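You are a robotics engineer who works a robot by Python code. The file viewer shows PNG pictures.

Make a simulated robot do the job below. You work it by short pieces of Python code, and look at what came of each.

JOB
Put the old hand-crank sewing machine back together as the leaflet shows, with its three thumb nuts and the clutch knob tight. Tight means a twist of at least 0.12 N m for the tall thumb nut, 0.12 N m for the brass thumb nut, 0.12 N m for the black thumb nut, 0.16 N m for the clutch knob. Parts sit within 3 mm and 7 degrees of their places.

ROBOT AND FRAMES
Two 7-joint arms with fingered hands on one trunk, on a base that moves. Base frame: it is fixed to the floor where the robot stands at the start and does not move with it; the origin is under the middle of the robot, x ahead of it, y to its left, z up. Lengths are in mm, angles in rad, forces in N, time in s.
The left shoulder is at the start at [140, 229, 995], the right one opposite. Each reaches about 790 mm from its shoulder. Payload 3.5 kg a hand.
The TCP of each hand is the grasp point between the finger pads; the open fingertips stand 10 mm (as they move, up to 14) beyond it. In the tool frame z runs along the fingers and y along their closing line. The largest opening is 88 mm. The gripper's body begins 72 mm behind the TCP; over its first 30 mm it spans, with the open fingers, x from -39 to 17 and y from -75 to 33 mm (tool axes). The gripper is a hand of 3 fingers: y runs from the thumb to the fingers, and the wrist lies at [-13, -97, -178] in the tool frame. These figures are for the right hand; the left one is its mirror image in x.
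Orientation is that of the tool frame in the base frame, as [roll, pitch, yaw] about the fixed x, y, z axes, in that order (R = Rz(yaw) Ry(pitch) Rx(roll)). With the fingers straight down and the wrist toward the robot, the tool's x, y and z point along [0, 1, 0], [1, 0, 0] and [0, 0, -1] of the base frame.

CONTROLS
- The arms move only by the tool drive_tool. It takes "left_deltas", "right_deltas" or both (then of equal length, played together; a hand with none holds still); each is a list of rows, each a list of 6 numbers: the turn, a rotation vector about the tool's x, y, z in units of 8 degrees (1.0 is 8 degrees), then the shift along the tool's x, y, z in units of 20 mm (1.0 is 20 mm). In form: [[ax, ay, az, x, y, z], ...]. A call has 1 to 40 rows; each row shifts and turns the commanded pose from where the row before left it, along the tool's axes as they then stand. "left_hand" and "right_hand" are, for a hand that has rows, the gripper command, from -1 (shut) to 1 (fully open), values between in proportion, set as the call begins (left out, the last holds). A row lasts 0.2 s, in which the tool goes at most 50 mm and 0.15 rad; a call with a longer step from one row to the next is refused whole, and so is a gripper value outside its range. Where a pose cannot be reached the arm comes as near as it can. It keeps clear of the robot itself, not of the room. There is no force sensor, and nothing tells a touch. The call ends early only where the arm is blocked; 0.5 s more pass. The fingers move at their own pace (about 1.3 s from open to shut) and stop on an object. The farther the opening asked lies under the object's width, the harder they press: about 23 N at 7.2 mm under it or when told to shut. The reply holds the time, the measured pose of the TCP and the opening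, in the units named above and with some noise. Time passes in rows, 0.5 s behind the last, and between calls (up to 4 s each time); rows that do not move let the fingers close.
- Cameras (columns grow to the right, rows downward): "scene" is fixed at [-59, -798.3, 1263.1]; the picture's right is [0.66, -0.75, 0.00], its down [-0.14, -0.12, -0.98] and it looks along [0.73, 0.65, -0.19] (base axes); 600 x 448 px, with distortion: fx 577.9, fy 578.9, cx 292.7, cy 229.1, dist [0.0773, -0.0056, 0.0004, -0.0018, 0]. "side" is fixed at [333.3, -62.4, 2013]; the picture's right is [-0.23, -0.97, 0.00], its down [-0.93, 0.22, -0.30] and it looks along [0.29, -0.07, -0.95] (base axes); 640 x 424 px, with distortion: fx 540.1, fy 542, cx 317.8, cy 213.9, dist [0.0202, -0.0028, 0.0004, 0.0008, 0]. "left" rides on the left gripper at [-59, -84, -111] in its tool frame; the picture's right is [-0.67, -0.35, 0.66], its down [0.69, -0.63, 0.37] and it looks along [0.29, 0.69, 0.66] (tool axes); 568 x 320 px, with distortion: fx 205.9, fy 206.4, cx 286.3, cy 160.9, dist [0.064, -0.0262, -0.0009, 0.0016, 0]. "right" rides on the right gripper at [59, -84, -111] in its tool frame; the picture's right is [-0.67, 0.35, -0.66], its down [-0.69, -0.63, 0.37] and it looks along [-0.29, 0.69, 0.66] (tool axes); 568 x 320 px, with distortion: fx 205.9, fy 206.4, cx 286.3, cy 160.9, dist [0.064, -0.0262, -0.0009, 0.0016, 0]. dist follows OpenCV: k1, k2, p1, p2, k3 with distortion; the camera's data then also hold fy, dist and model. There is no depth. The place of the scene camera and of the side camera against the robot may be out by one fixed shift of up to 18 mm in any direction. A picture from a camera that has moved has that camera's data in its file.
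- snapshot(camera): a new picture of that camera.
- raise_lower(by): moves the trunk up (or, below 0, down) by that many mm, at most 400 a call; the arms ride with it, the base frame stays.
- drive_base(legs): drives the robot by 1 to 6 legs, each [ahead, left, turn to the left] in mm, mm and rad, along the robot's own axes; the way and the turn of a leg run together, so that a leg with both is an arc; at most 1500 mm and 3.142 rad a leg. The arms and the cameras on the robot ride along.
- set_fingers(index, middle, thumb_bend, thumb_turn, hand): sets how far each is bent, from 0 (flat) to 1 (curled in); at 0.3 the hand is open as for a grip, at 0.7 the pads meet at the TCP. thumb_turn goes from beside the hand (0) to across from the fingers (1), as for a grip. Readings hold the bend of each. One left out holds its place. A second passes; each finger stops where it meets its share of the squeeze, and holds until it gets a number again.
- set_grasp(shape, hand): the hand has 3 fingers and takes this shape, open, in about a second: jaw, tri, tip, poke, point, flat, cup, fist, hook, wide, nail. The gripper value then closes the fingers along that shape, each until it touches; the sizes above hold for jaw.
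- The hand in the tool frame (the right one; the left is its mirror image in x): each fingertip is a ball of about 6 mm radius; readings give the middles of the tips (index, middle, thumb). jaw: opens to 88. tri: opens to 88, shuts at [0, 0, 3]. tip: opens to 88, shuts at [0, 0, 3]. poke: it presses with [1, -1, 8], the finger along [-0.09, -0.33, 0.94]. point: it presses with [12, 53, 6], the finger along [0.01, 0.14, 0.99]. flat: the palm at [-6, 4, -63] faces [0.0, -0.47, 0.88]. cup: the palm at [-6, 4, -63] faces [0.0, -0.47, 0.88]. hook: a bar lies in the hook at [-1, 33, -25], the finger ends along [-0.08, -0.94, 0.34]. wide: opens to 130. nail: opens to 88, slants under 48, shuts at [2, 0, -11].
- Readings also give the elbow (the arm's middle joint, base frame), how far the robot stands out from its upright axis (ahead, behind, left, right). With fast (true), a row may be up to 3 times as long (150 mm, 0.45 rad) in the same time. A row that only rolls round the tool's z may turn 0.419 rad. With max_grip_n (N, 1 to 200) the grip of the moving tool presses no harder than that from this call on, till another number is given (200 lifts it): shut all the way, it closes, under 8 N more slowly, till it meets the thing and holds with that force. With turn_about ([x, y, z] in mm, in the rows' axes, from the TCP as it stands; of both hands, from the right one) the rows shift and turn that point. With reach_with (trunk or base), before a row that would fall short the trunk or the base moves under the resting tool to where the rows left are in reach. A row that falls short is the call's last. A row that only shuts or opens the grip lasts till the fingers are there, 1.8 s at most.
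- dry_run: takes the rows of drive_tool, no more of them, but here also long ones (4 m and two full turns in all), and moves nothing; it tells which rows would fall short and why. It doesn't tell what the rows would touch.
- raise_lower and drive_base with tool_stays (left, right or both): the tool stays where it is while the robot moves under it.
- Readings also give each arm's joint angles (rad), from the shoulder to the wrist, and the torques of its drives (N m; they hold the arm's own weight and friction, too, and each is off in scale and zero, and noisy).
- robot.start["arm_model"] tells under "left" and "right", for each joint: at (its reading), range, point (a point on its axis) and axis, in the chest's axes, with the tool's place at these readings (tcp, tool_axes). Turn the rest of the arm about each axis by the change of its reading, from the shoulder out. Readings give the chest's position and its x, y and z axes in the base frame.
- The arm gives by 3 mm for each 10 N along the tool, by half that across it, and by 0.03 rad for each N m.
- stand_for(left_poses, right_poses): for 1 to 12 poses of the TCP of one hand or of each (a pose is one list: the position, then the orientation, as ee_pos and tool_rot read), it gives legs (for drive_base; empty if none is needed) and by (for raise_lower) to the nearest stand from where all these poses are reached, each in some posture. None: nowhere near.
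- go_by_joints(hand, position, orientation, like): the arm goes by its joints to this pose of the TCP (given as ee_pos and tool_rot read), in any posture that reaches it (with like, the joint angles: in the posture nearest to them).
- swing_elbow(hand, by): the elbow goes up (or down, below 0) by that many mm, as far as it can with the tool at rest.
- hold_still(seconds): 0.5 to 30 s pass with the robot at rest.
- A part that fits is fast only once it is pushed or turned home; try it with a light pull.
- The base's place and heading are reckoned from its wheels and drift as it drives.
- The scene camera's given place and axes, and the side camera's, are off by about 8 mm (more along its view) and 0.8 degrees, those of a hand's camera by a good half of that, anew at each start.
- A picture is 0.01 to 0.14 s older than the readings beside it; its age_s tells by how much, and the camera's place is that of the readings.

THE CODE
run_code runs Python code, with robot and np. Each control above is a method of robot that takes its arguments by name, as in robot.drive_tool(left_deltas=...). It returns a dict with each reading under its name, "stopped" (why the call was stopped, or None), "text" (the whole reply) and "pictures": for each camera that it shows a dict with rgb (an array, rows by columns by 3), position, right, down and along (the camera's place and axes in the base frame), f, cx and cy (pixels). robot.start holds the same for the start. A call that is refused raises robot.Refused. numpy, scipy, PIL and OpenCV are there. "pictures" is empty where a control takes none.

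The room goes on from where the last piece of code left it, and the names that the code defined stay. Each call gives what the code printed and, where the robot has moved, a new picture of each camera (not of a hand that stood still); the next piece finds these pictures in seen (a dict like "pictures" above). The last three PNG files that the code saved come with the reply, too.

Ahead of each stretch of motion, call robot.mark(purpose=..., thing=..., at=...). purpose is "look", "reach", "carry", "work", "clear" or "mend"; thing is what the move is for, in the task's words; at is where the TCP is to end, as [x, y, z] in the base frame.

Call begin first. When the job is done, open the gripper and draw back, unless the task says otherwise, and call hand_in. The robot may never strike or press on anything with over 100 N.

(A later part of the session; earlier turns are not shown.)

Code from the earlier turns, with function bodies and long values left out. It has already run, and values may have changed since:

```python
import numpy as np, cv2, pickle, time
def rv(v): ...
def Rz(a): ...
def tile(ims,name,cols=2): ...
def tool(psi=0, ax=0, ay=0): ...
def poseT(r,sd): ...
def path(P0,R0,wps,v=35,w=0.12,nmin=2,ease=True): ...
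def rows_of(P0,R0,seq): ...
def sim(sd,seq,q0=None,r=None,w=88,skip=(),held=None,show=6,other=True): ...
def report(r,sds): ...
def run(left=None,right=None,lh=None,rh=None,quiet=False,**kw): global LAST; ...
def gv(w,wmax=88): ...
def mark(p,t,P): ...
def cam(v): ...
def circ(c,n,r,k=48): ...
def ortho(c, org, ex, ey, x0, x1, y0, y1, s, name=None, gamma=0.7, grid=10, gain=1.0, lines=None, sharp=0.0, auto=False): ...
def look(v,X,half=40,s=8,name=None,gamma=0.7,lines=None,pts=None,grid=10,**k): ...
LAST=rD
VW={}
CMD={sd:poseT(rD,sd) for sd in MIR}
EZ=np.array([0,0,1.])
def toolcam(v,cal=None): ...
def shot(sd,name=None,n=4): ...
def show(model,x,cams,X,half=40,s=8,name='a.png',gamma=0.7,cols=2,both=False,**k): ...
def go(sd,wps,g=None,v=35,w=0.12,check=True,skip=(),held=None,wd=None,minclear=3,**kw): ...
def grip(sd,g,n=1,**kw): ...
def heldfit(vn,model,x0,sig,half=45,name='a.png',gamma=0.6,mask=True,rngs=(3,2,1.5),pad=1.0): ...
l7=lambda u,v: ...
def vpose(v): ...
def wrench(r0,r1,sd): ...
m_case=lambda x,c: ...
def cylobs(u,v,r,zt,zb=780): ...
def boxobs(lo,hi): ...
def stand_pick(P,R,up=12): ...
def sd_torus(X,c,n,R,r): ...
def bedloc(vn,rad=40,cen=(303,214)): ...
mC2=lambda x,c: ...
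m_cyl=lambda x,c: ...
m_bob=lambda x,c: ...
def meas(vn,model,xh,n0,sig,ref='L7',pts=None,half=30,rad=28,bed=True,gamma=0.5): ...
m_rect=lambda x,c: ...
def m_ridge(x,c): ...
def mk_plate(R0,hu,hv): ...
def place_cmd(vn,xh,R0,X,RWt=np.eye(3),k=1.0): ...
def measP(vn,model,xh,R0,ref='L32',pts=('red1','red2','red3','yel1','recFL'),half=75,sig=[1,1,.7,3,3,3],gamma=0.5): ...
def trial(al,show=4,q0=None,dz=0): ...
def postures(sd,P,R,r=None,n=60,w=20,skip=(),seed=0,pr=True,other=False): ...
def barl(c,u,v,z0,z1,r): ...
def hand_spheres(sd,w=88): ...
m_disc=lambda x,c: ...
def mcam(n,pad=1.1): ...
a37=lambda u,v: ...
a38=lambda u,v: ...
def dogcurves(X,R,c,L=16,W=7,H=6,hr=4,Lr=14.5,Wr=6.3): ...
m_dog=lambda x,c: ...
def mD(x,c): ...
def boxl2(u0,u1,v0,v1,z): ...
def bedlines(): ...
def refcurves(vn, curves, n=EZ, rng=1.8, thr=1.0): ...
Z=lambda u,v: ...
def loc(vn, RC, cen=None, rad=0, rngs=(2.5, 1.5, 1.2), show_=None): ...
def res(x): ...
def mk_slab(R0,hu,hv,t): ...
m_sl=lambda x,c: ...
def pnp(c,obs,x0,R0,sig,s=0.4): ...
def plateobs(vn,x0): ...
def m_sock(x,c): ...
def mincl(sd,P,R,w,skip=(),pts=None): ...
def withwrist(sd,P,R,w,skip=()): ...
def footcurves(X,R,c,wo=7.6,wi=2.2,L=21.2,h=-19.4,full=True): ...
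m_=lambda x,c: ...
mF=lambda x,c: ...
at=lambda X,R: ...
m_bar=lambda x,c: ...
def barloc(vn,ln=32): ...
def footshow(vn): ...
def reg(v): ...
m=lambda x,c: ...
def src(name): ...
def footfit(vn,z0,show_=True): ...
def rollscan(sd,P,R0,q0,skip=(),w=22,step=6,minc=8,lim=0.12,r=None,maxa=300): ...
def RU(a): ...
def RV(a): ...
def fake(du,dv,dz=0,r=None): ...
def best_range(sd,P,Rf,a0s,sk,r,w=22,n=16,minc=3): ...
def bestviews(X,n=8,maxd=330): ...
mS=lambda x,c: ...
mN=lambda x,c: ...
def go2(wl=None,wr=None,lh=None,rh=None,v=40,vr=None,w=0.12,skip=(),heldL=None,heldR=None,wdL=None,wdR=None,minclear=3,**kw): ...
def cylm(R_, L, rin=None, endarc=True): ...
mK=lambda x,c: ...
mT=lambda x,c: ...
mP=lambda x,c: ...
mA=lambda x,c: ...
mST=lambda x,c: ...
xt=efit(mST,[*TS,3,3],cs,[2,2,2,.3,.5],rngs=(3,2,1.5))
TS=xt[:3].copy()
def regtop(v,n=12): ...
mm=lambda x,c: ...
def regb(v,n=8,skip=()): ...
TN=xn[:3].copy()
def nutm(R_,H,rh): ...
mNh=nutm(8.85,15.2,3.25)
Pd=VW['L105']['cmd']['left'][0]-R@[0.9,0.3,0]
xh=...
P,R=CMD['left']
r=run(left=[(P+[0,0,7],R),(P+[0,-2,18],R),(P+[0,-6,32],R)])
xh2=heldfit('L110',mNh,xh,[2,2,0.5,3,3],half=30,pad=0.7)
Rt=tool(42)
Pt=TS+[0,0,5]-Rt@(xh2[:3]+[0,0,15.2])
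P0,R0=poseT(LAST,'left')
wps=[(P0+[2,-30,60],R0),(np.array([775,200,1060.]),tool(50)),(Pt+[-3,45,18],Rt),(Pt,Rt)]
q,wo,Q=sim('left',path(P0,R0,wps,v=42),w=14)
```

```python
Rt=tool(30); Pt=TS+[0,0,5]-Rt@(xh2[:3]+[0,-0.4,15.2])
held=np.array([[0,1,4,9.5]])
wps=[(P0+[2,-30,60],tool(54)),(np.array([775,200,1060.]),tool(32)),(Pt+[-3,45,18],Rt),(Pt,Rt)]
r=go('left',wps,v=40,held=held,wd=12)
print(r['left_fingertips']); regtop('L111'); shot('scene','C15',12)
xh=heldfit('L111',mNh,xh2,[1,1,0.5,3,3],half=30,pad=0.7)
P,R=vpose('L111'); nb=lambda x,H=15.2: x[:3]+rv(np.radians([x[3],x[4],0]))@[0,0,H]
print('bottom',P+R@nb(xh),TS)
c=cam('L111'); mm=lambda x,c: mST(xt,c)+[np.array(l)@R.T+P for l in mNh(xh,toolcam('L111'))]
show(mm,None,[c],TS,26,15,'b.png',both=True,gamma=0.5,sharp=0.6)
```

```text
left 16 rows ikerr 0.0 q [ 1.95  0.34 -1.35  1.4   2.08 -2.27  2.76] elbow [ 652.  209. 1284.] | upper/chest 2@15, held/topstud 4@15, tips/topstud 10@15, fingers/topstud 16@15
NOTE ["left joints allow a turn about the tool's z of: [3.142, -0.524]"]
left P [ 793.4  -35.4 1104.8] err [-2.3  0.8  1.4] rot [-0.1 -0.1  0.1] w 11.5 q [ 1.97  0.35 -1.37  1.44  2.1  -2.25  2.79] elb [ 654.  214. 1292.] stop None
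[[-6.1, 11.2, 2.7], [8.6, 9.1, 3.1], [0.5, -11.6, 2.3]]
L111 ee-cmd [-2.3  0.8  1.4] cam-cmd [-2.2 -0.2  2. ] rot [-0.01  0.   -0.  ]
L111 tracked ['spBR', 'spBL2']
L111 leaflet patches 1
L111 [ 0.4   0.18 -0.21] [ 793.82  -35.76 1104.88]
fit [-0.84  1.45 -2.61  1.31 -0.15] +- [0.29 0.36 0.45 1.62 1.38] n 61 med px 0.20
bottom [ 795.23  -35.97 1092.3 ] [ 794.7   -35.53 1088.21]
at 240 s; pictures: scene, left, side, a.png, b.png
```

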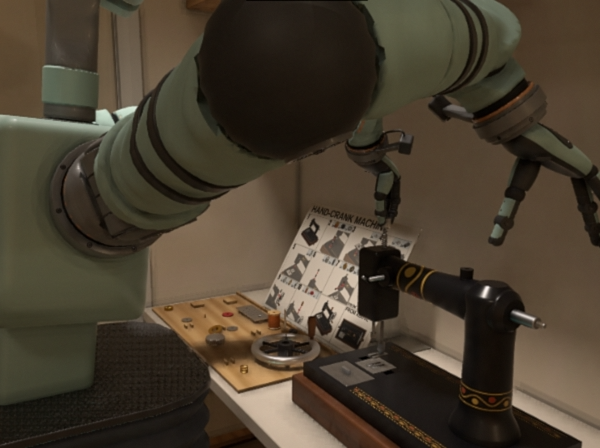

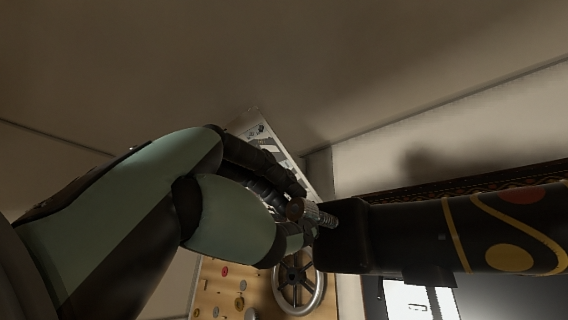

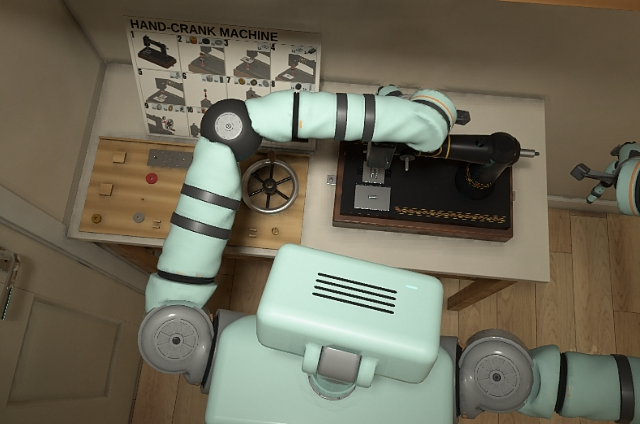

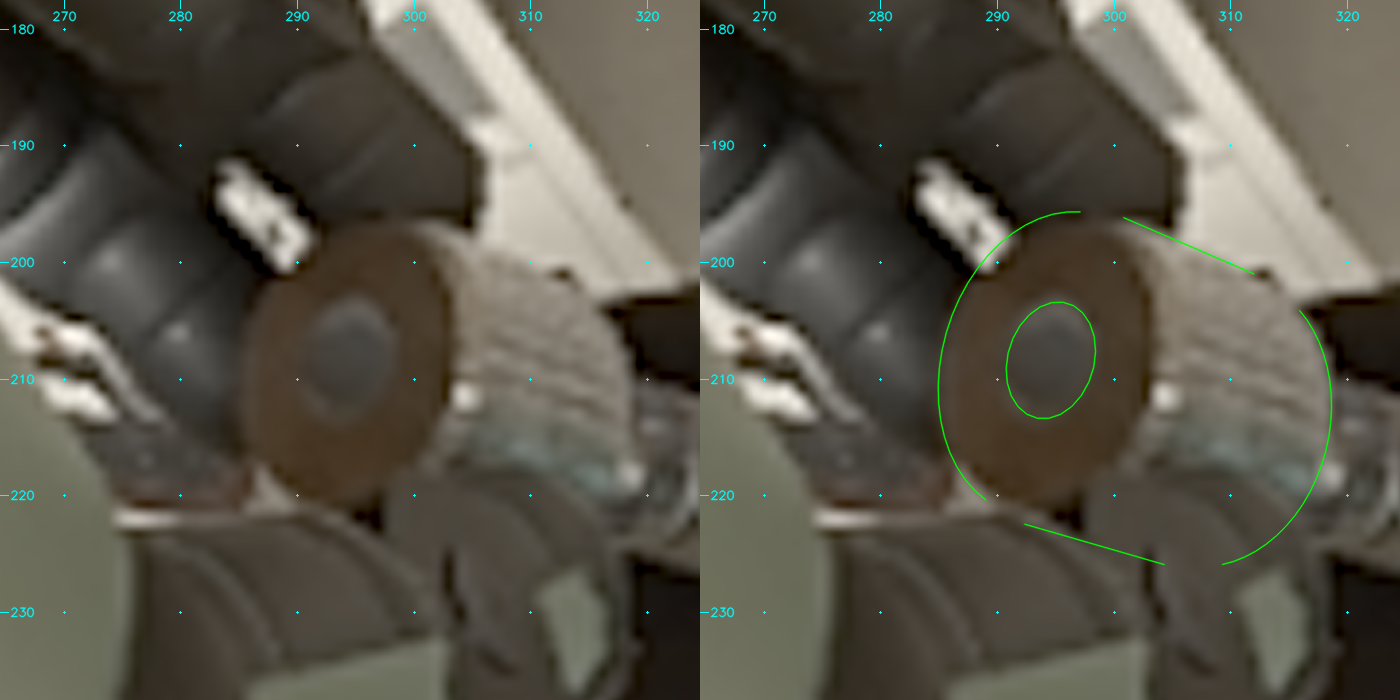

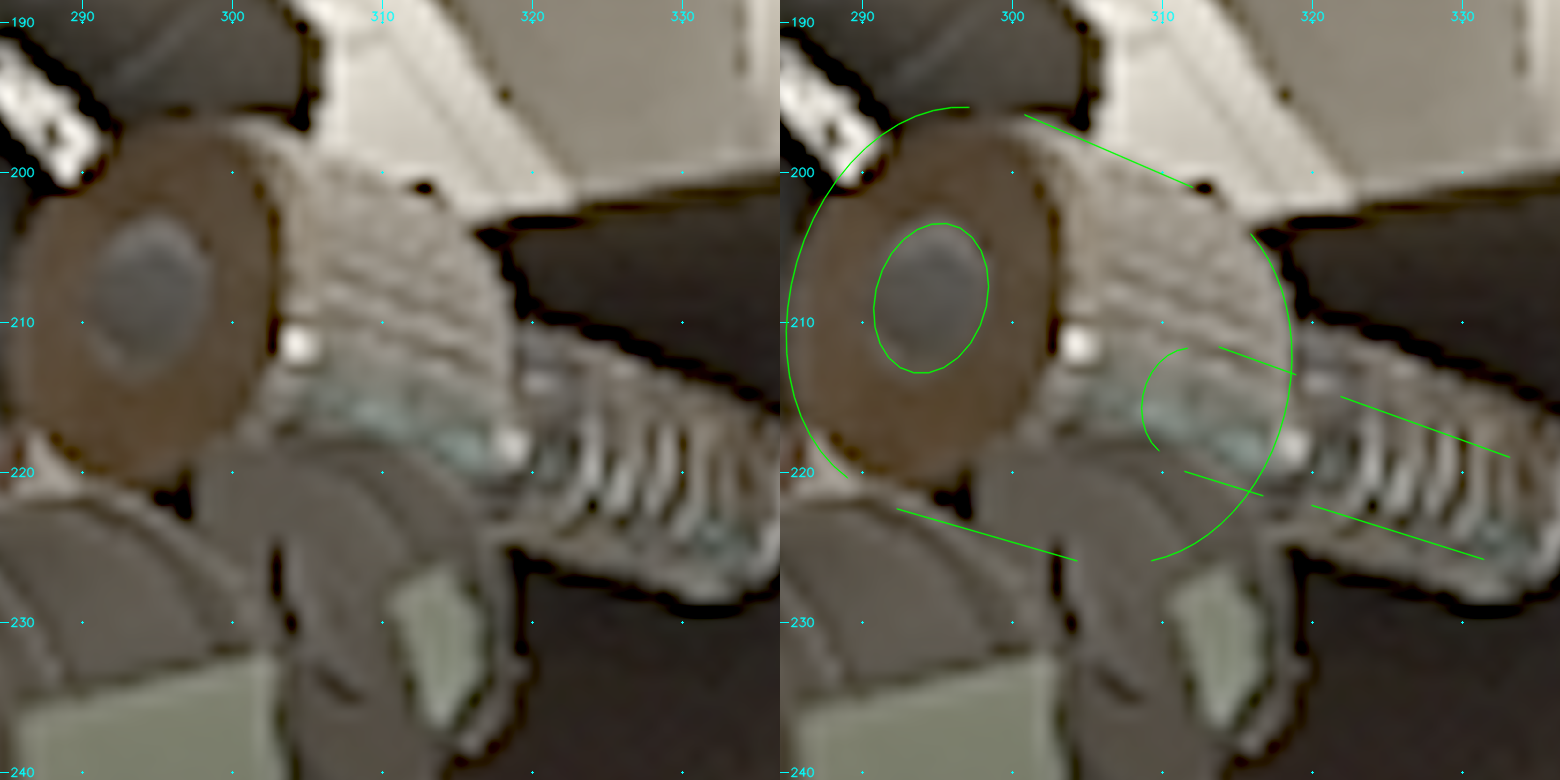

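```python
rf=LAST; P,R=CMD['left']
r=run(left=[(P+[-0.3,0.4,-2.5],R),(P+[-0.3,0.4,-5],R),(P+[-0.3,0.4,-7],R)]); print(wrench(rf,r,'left'),r['left_fingertips'])
def nutlook(v,x0,m=None,H=15.2,sig=[1,1,0.7,3,3],half=30):
    regtop(v); x=heldfit(v,m or mNh,x0,sig,half=half,pad=0.7); P,R=vpose(v); print('top',P+R@x[:3],'bottom',P+R@nb(x,H)); return x
xh=nutlook('L112',xh)
```

```text
NOTE ["left joints allow a turn about the tool's z of: [3.142, -0.524]"]
left P [ 793.3  -35.2 1099. ] err [-2.1  0.7  2.6] rot [ 0.  -0.2  0.1] w 11.5 q [ 1.96  0.35 -1.38  1.44  2.08 -2.24  2.79] elb [ 657.  215. 1286.] stop None
[-0.78  0.02  0.94] [[-6.1, 11.2, 2.7], [8.6, 9.1, 3.1], [0.5, -11.6, 2.3]]
L112 ee-cmd [-2.1  0.7  2.6] cam-cmd [-2.2  0.8  1.1] rot [-0.07 -0.19  0.12]
L112 tracked ['spBR', 'spBL2']
L112 leaflet patches 1
L112 [ 0.26 -0.33  0.28] [ 793.48  -35.47 1098.49]
fit [-0.8   1.44 -2.56  0.82 -0.47] +- [0.34 0.41 0.58 1.55 1.35] n 60 med px 0.13
top [ 795.12  -35.44 1101.06] bottom [ 795.06  -35.67 1085.86]
at 241 s; pictures: scene, left, side, a.png
```

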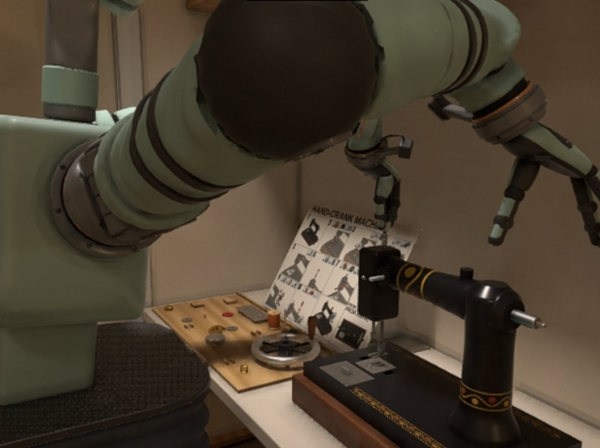

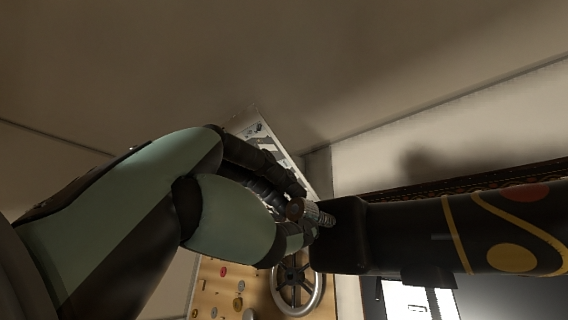

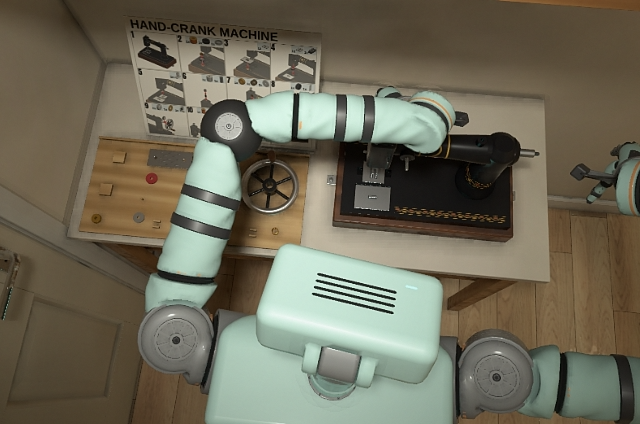

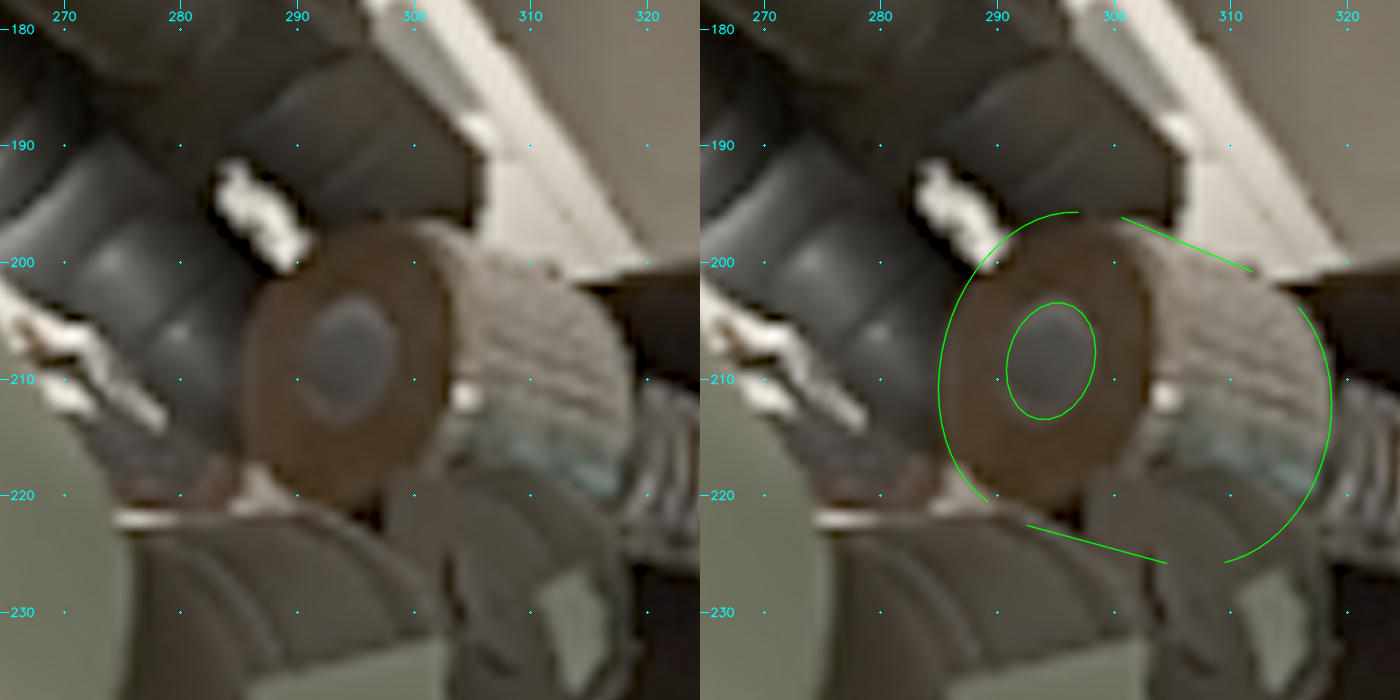

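```python
P,R=CMD['left']
r=run(left=[(P+[0,0,-2],R),(P+[0,0,-3.5],R)]); print(wrench(rf,r,'left'),r['left_fingertips'])
xh=nutlook('L113',xh)
```

```text
NOTE ["left joints allow a turn about the tool's z of: [3.142, -0.524]"]
left P [ 793.5  -35.3 1096.7] err [-1.8  0.6  3.8] rot [ 0.  -0.2  0.1] w 11.7 q [ 1.96  0.35 -1.38  1.45  2.08 -2.24  2.79] elb [ 655.  214. 1288.] stop None
[-0.55  0.34  4.19] [[-6.1, 11.2, 2.7], [8.6, 9.1, 3.1], [0.5, -11.6, 2.3]]
L113 ee-cmd [-1.8  0.6  3.8] cam-cmd [-1.4  0.7  3. ] rot [-0.01 -0.22  0.13]
L113 tracked ['spBR', 'spBL2']
L113 leaflet patches 1
L113 [-0.15 -0.21 -0.1 ] [ 793.58  -35.44 1096.18]
fit [-0.78  1.43 -2.76  1.62 -0.85] +- [0.34 0.42 0.56 1.78 1.4 ] n 59 med px 0.17
top [ 795.21  -35.4  1098.95] bottom [ 795.01  -35.82 1083.75]
at 242 s; pictures: scene, side, a.png
```

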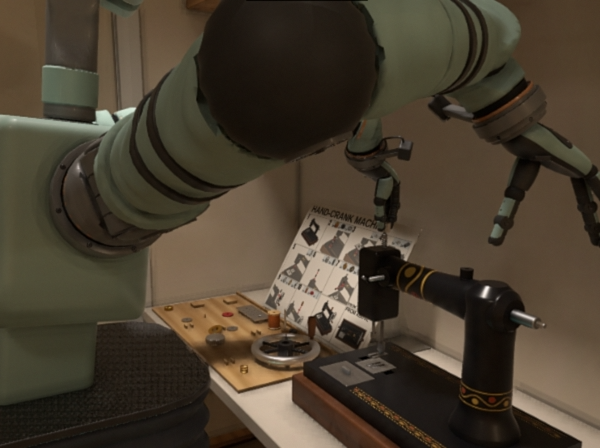

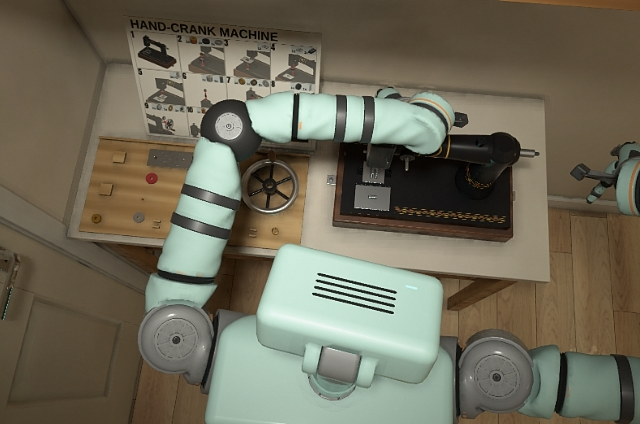

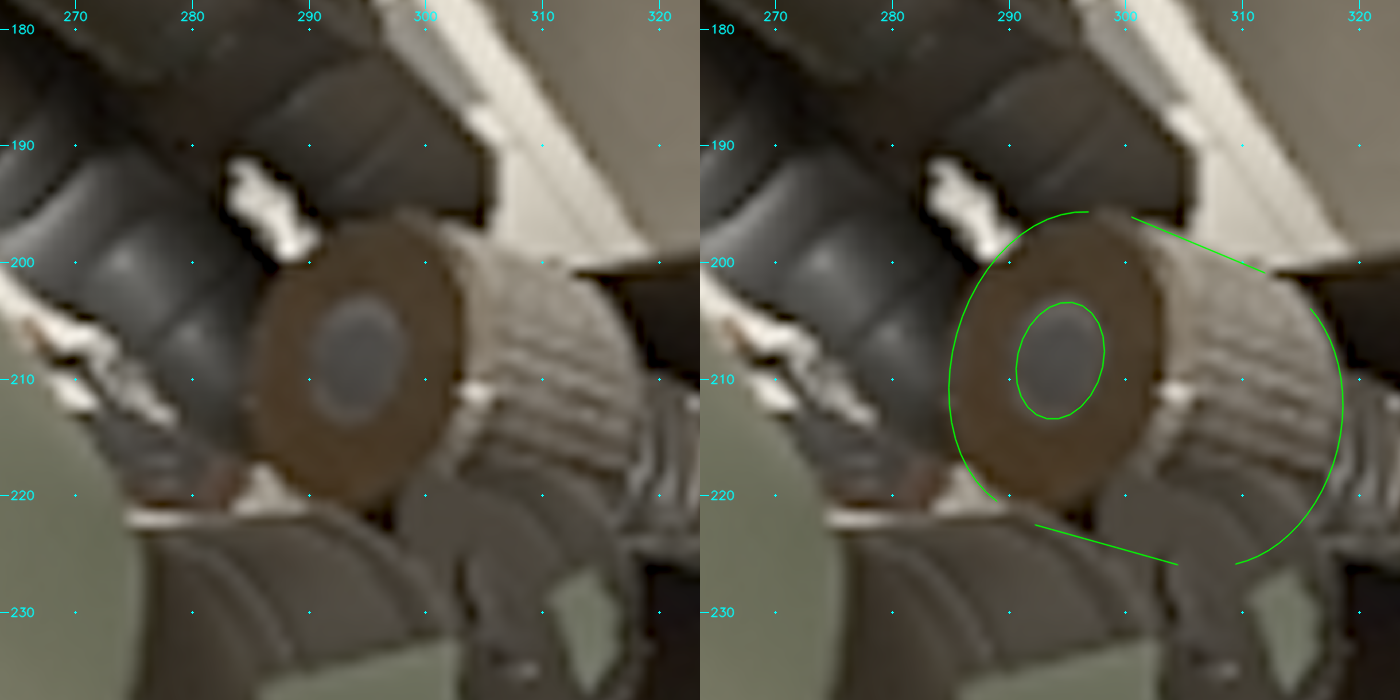

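```python
def rollseq(P,R,ax,ang,adv=0.0,step=22.0,ease=True,d=None):
    # roll by ang (deg) about the tool-z line through tool point ax; adv: feed along tool z; d: extra world shift spread over the stroke
    n=max(1,int(np.ceil(abs(ang)/step+(0.8 if ease and abs(ang)>2*step else 0)))); st=np.ones(n)
    if ease and n>=4: st[0]=0.6; st[-1]=0.6
    s=np.cumsum(st)/st.sum(); a=np.array([ax[0],ax[1],0.]); C=P+R@a; d=np.zeros(3) if d is None else np.array(d,float)
    return [(C+R[:,2]*adv*t+d*t-R@Rz(ang*t)@a,R@Rz(ang*t)) for t in s]
mark('work','tall thumb nut: screw it on',TS+[0,0,6])
P,R=CMD['left']; s_=rollseq(P,R,(-0.85,1.3),160,0.8,step=19)
q,wo,Q=sim('left',[(p+[-2,0,2],r_) for p,r_ in s_],w=12,skip=('topstud',))
print(robot.dry_run(left_deltas=rows_of(P,R,s_))['text'].split('\n')[0])
try:
    r=run(left=s_); print(r['left_fingertips']); xh=nutlook('L114',xh)
except robot.Refused as e: print('refused',e)
```

```text
left 10 rows ikerr 0.2 q [ 1.59  0.22 -0.67  0.85  2.52 -2.24 -0.45] elbow [ 664.  212. 1183.] | upper/chest 4@9, tips/head 29@9, fingers/head 33@9, tips/marm 35@9, fingers/marm 38@9, tips/fstud 49@5
every row is in reach
NOTE ["left joints allow a turn about the tool's z of: [0.349, -3.316]"]
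left P [ 795.   -35.3 1095.3] err [-3.4  0.2  3.2] rot [-0.2 -0.  -0.2] w 12.2 q [ 1.57  0.23 -0.65  0.9   2.52 -2.24 -0.42] elb [ 665.  221. 1178.] stop None
[[-5.4, 11.4, 2.8], [8.8, 9.9, 4.6], [1.2, -11.3, 2.1]]
L114 ee-cmd [-3.4  0.2  3.2] cam-cmd [-2.9  1.1  3. ] rot [-0.25 -0.09 -0.16]
L114 tracked ['spBL2', 'spFR', 'npFL2', 'slFL2']
L114 leaflet patches 0
L114 [ 0.55  0.34 -0.19] [ 795.79  -34.52 1094.98]
fit [ 0.4   2.01 -3.25  1.38 -0.96] +- [0.33 0.39 0.54 1.46 1.3 ] n 53 med px 0.10
top [ 794.8   -36.31 1098.23] bottom [ 794.88  -35.92 1083.04]
at 244 s; pictures: scene, left, side, a.png
```

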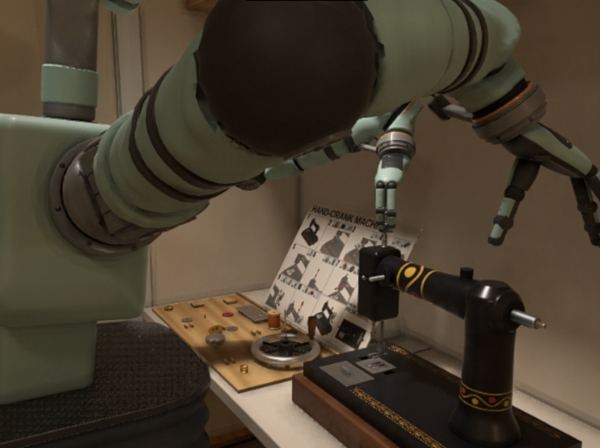

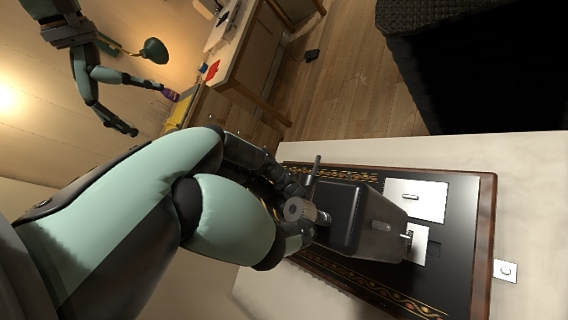

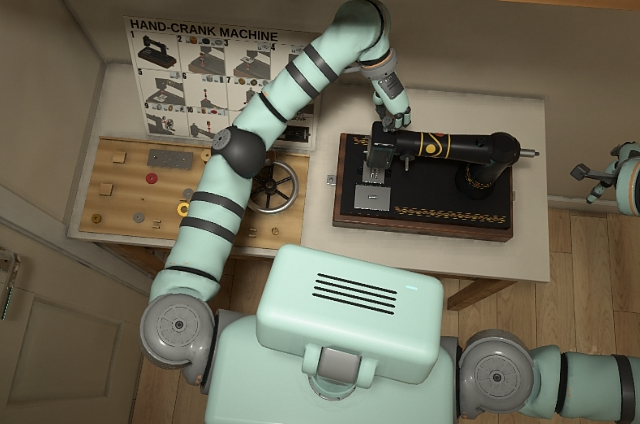

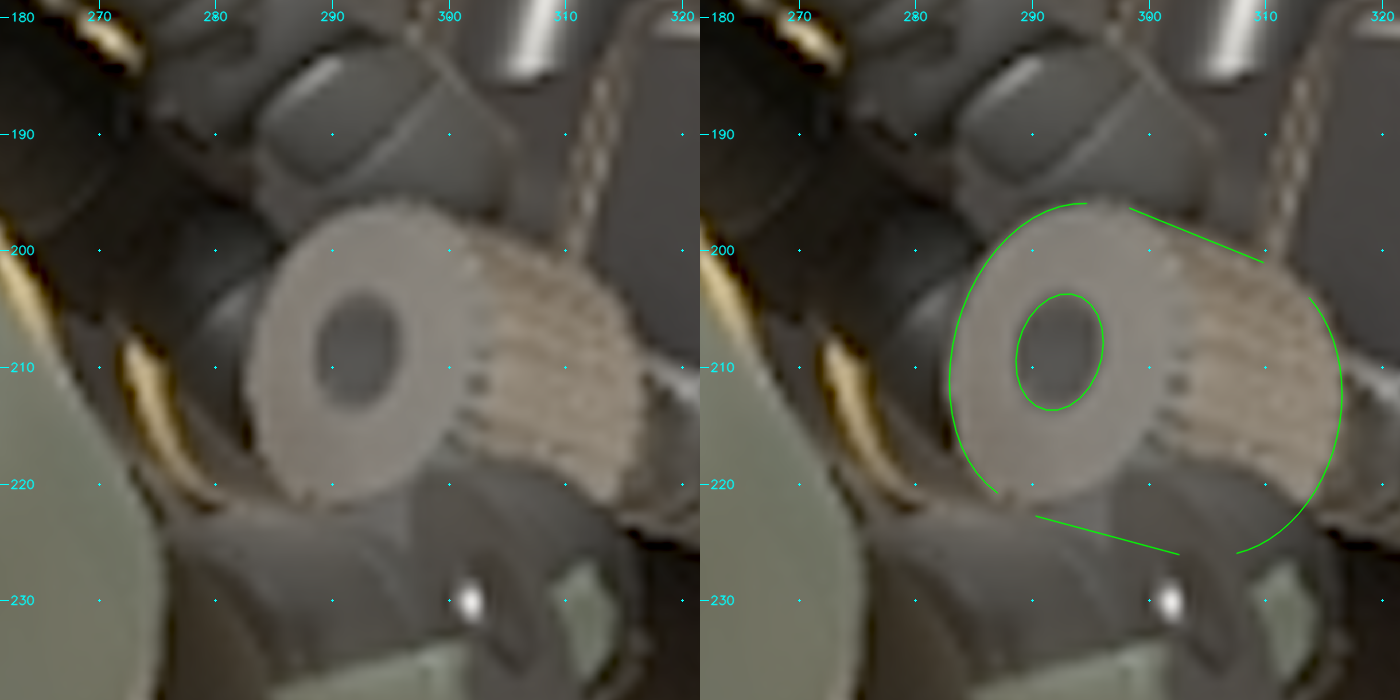

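```python
class Screw:
    # roll angle a (deg) about the stud's axis; h: place of the TCP along the tool's z
    def __init__(s,sd,C,R0,ax,bias): s.sd,s.C,s.R0,s.ax,s.bias=sd,np.array(C,float),R0,np.array([ax[0],ax[1],0.]),bias
    def pose(s,a,h):
        R=s.R0@Rz(a); return s.C+s.R0[:,2]*h-R@s.ax-s.bias(a),R
    def seq(s,a0,a1,h0,h1,step=22.0):
        n=max(1,int(np.ceil(abs(a1-a0)/step+(0.8 if abs(a1-a0)>2*step else 0)))); st=np.ones(n)
        if n>=4: st[0]=0.6; st[-1]=0.6
        t=np.cumsum(st)/st.sum(); e=CMD[s.sd][0]-s.pose(a0,h0)[0]
        return [(s.pose(a0+(a1-a0)*x,h0+(h1-h0)*x)[0]+e*max(0,1-2.5*x),s.R0@Rz(a0+(a1-a0)*x)) for x in t]
    def back(s,a0,a1,h,w):
        return run(**{s.sd:[CMD[s.sd]]*2+s.seq(a0,a1,h,h,23),s.sd[0]+'h':gv(w)},max_grip_n=200,quiet=True)
    def turn(s,a0,a1,h0,h1,f,step=22.0,wait=3):
        return run(**{s.sd:[CMD[s.sd]]*wait+s.seq(a0,a1,h0,h1,step),s.sd[0]+'h':-1},max_grip_n=f,quiet=True)
S6=Screw('left',[794.9,-35.8,1095.0],tool(0),(0.4,0.9),lambda a:np.array([np.interp(a,[-40,40,140],[-2.0,-2.1,-3.1]),0.5,2.3]))
r=S6.back(130,-40,0,28); report(r,['left']); print(r['left_fingertips'])
xh=nutlook('L115',[0.4,0.9,-3.3,0,0],sig=[2,2,1.5,.3,.3])
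def axh(v,x,A,n=EZ):
    # where the line of sight to tool point x meets the stud's axis
    c=cam(v); P,R=vpose(v); X=P+R@x[:3]; d=X-c['position']; t=np.linalg.lstsq(np.c_[d,-np.array(n,float)],np.array(A)-c['position'],rcond=None)[0]; return t[1]
print('top z',axh('L115',xh,[794.9,-35.7,0]))
```

```text
NOTE ["left joints allow a turn about the tool's z of: [3.316, -0.349]"]
left P [ 795.8  -36.5 1096. ] err [-0.6  0.7  3.3] rot [ 0.1 -0.1  0.2] w 28.3 q [ 2.04  0.3  -1.5   1.34  2.21 -2.22  2.91] elb [ 645.  191. 1305.] stop None
[[-6.4, 19.9, 3.0], [10.1, 20.0, 2.8], [-0.3, -20.7, 1.9]]
L115 ee-cmd [-0.6  0.7  3.3] cam-cmd [-2.8  0.4  1.8] rot [ 0.05 -0.18  0.04]
L115 tracked []
L115 leaflet patches 14
L115 [-0.35 -0.13  0.09] [ 794.42  -36.78 1095.32]
fit [ 0.58  0.9  -3.58  0.02 -0.03] +- [0.43 0.54 0.83 0.3  0.29] n 89 med px 0.25
top [ 794.73  -35.76 1098.91] bottom [ 794.77  -35.76 1083.71]
top z 1098.804392463651
at 248 s; pictures: scene, left, side, a.png
```

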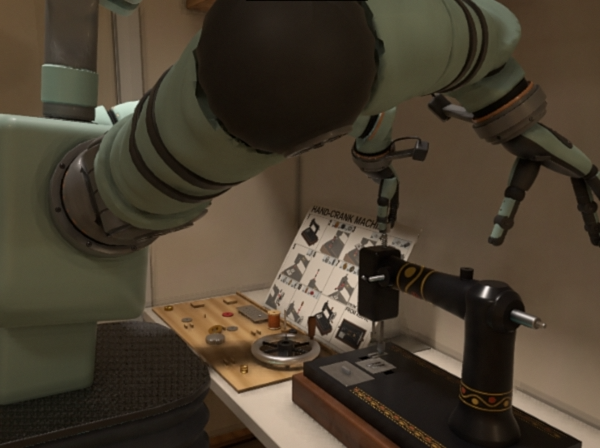

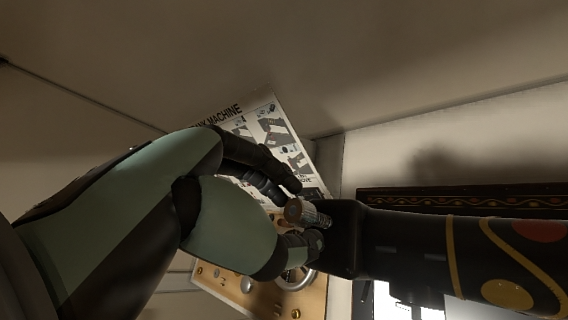

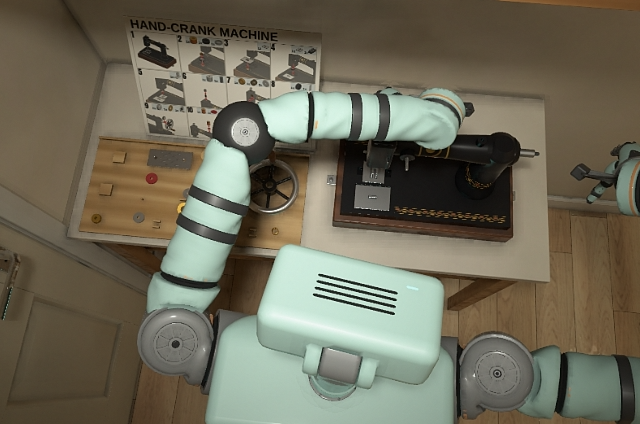

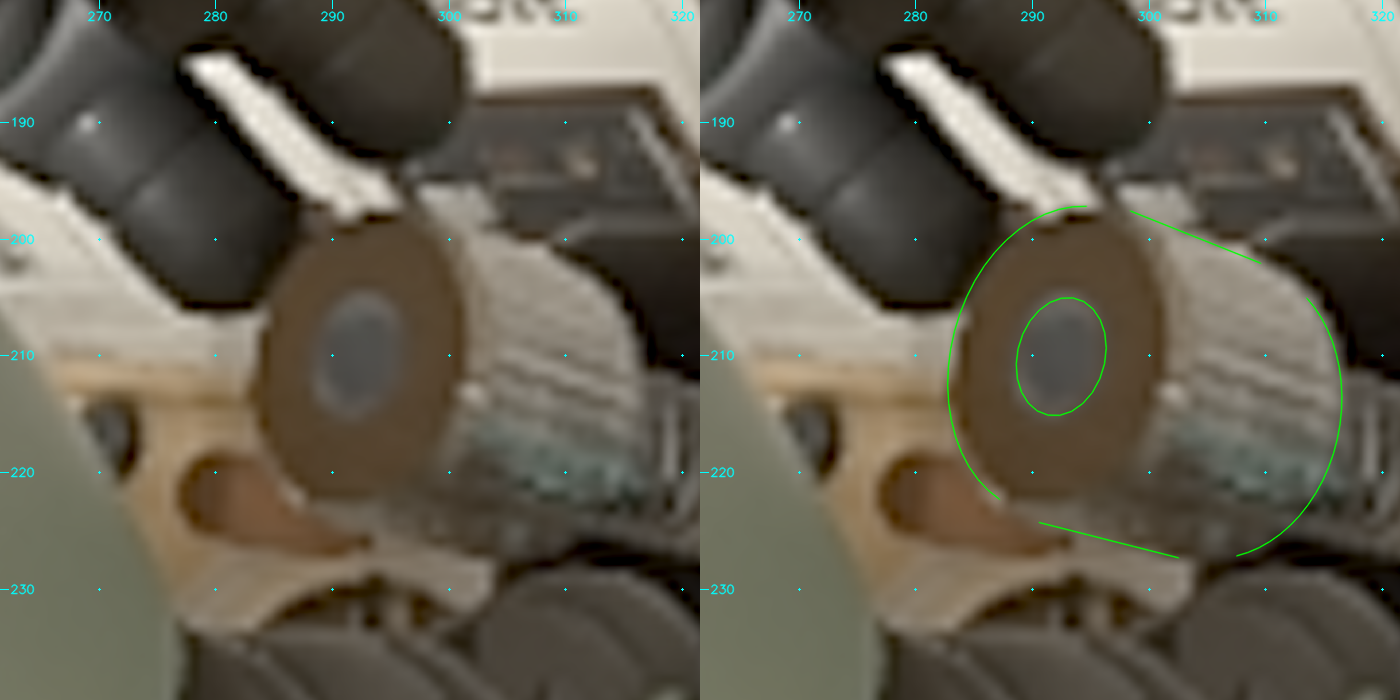

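```python
shot('scene','C16',24)
c=cam('C16'); L=[circ([794.7,-35.5,z],EZ,r_) for z,r_ in ((1078,4.9),(1083.7,8.9),(1056,4.9))]
tile([look('C10',[794.7,-35.5,1078],18,16,gamma=0.6,sharp=0.5),look('C16',[794.7,-35.5,1078],18,16,gamma=0.6,sharp=0.5),look('C16',[794.7,-35.5,1078],18,16,gamma=0.6,lines=L)],'a.png',3)
ims=[]
for v in ('L111','L112','L113','L115'):
    c=cam(v); d=c['position']-[794.8,-35.6,0]; d[2]=0; d/=np.linalg.norm(d); e=np.cross(EZ,d)
    ims.append(ortho(c,np.array([794.8,-35.6,0])+d*4.5,e,EZ,-16,16,1045,1105,14,gamma=0.55,sharp=0.6))
tile(ims,'b.png',4)
```

```text
at 248 s; pictures: a.png, b.png
```

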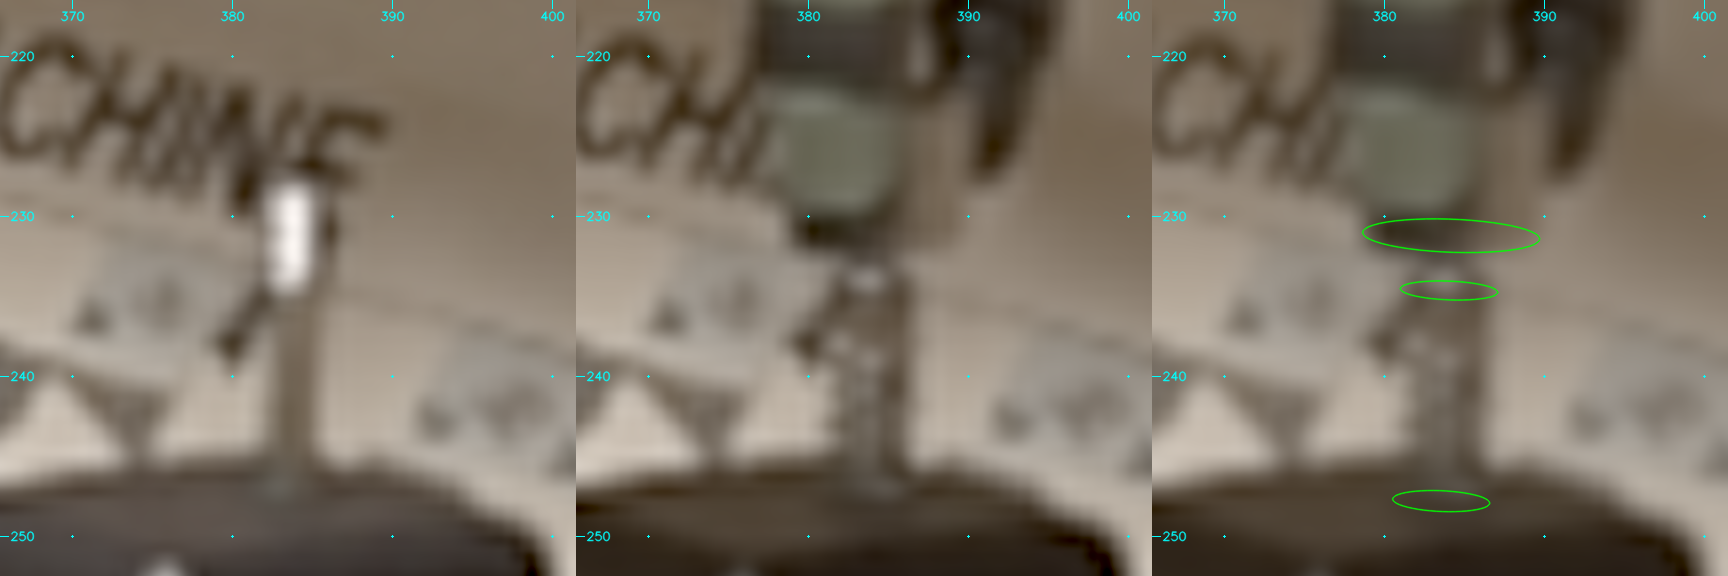

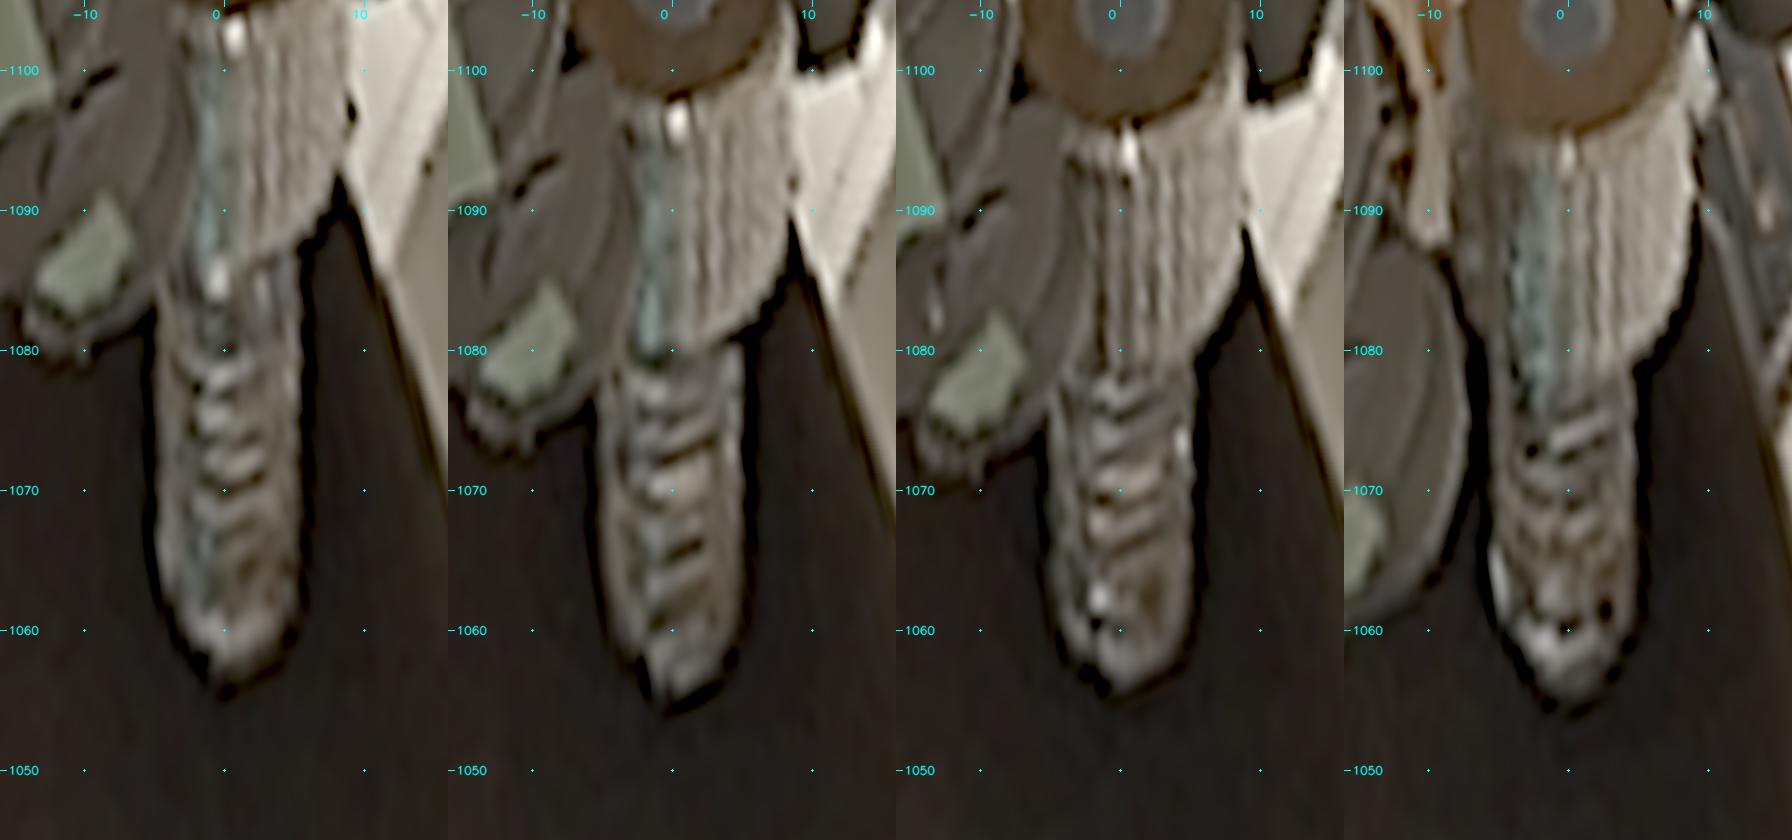

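```python
def sideview(v,A=(794.8,-35.6),z0=1045,z1=1105):
    c=cam(v); A=np.array([A[0],A[1],0.]); d=c['position']-A; d[2]=0; d/=np.linalg.norm(d)
    return ortho(c,A+d*4.5,np.cross(EZ,d),EZ,-16,16,z0,z1,14,gamma=0.55,sharp=0.6)
h=0.3; k=116; ims=[sideview('L115')]
for i in range(2):
    r=S6.turn(-40,138,h,h+0.8,10); h+=0.8; report(r,['left']); print(r['left_fingertips'],r['left_joint torques'])
    r=S6.back(138,-40,h,28); print(r['left_width'])
    xh=nutlook('L%d'%k,[0.4,0.9,-3.3,0,0],sig=[2,2,1.5,.3,.3]); print('top z',axh('L%d'%k,xh,[794.9,-35.7,0])); ims.append(sideview('L%d'%k)); k+=1
tile(ims,'b.png',4)
```

```text
NOTE ["left joints allow a turn about the tool's z of: [0.175, -3.316]"]
left P [ 795.3  -35.6 1094.6] err [-3.1 -0.2  3. ] rot [-0.4 -0.1 -0.2] w 13.5 q [ 1.64  0.2  -0.72  0.77  2.65 -2.33 -0.54] elb [ 665.  205. 1195.] stop None
[[-4.5, 11.5, 2.7], [9.0, 9.1, 3.5], [-0.7, -11.2, 1.9]] [15.19, 3.58, 3.44, 1.57, 0.07, 0.31, -0.16]
NOTE ["left joints allow a turn about the tool's z of: [3.316, -0.349]"]
28.7
L116 ee-cmd [-0.5 -0.4  2.4] cam-cmd [-1.1 -0.4  1.4] rot [-0.17 -0.17  0.15]
L116 tracked []
L116 leaflet patches 14
L116 [-0.62 -0.13 -0.46] [ 795.05  -37.72 1093.04]
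fit [ 1.66  1.86 -4.75  0.01 -0.02] +- [0.44 0.55 0.84 0.3  0.29] n 85 med px 0.23
top [ 795.39  -35.23 1097.78] bottom [ 795.42  -35.29 1082.58]
top z 1098.3934803926675
NOTE ["left joints allow a turn about the tool's z of: [0.175, -3.316]"]
left P [ 794.5  -34.8 1092.8] err [-3.9  0.6  2. ] rot [-0.2 -0.1 -0.2] w 12.1 q [ 1.64  0.22 -0.76  0.77  2.66 -2.31 -0.56] elb [ 664.  207. 1195.] stop None
[[-4.8, 11.0, 4.3], [9.0, 10.9, 2.9], [-1.1, -11.8, 2.2]] [16.22, 5.82, 3.72, 0.98, -0.29, 0.01, -0.18]
NOTE ["left joints allow a turn about the tool's z of: [3.316, -0.349]"]
28.7
L117 ee-cmd [-3.6 -0.4  2.1] cam-cmd [-3.2  0.2  0.6] rot [ 0.06 -0.28  0.09]
L117 tracked ['spBL2']
L117 leaflet patches 13
L117 [ 0.09 -0.1  -0.09] [ 793.13  -37.39 1092.07]
fit [-1.13  0.69 -3.09  0.01 -0.01] +- [0.52 0.75 1.07 0.3  0.3 ] n 73 med px 0.51
top [ 794.37  -37.81 1095.17] bottom [ 794.44  -37.8  1079.97]
top z 1092.676450596712
at 263 s; pictures: scene, left, side, a.png, b.png
```

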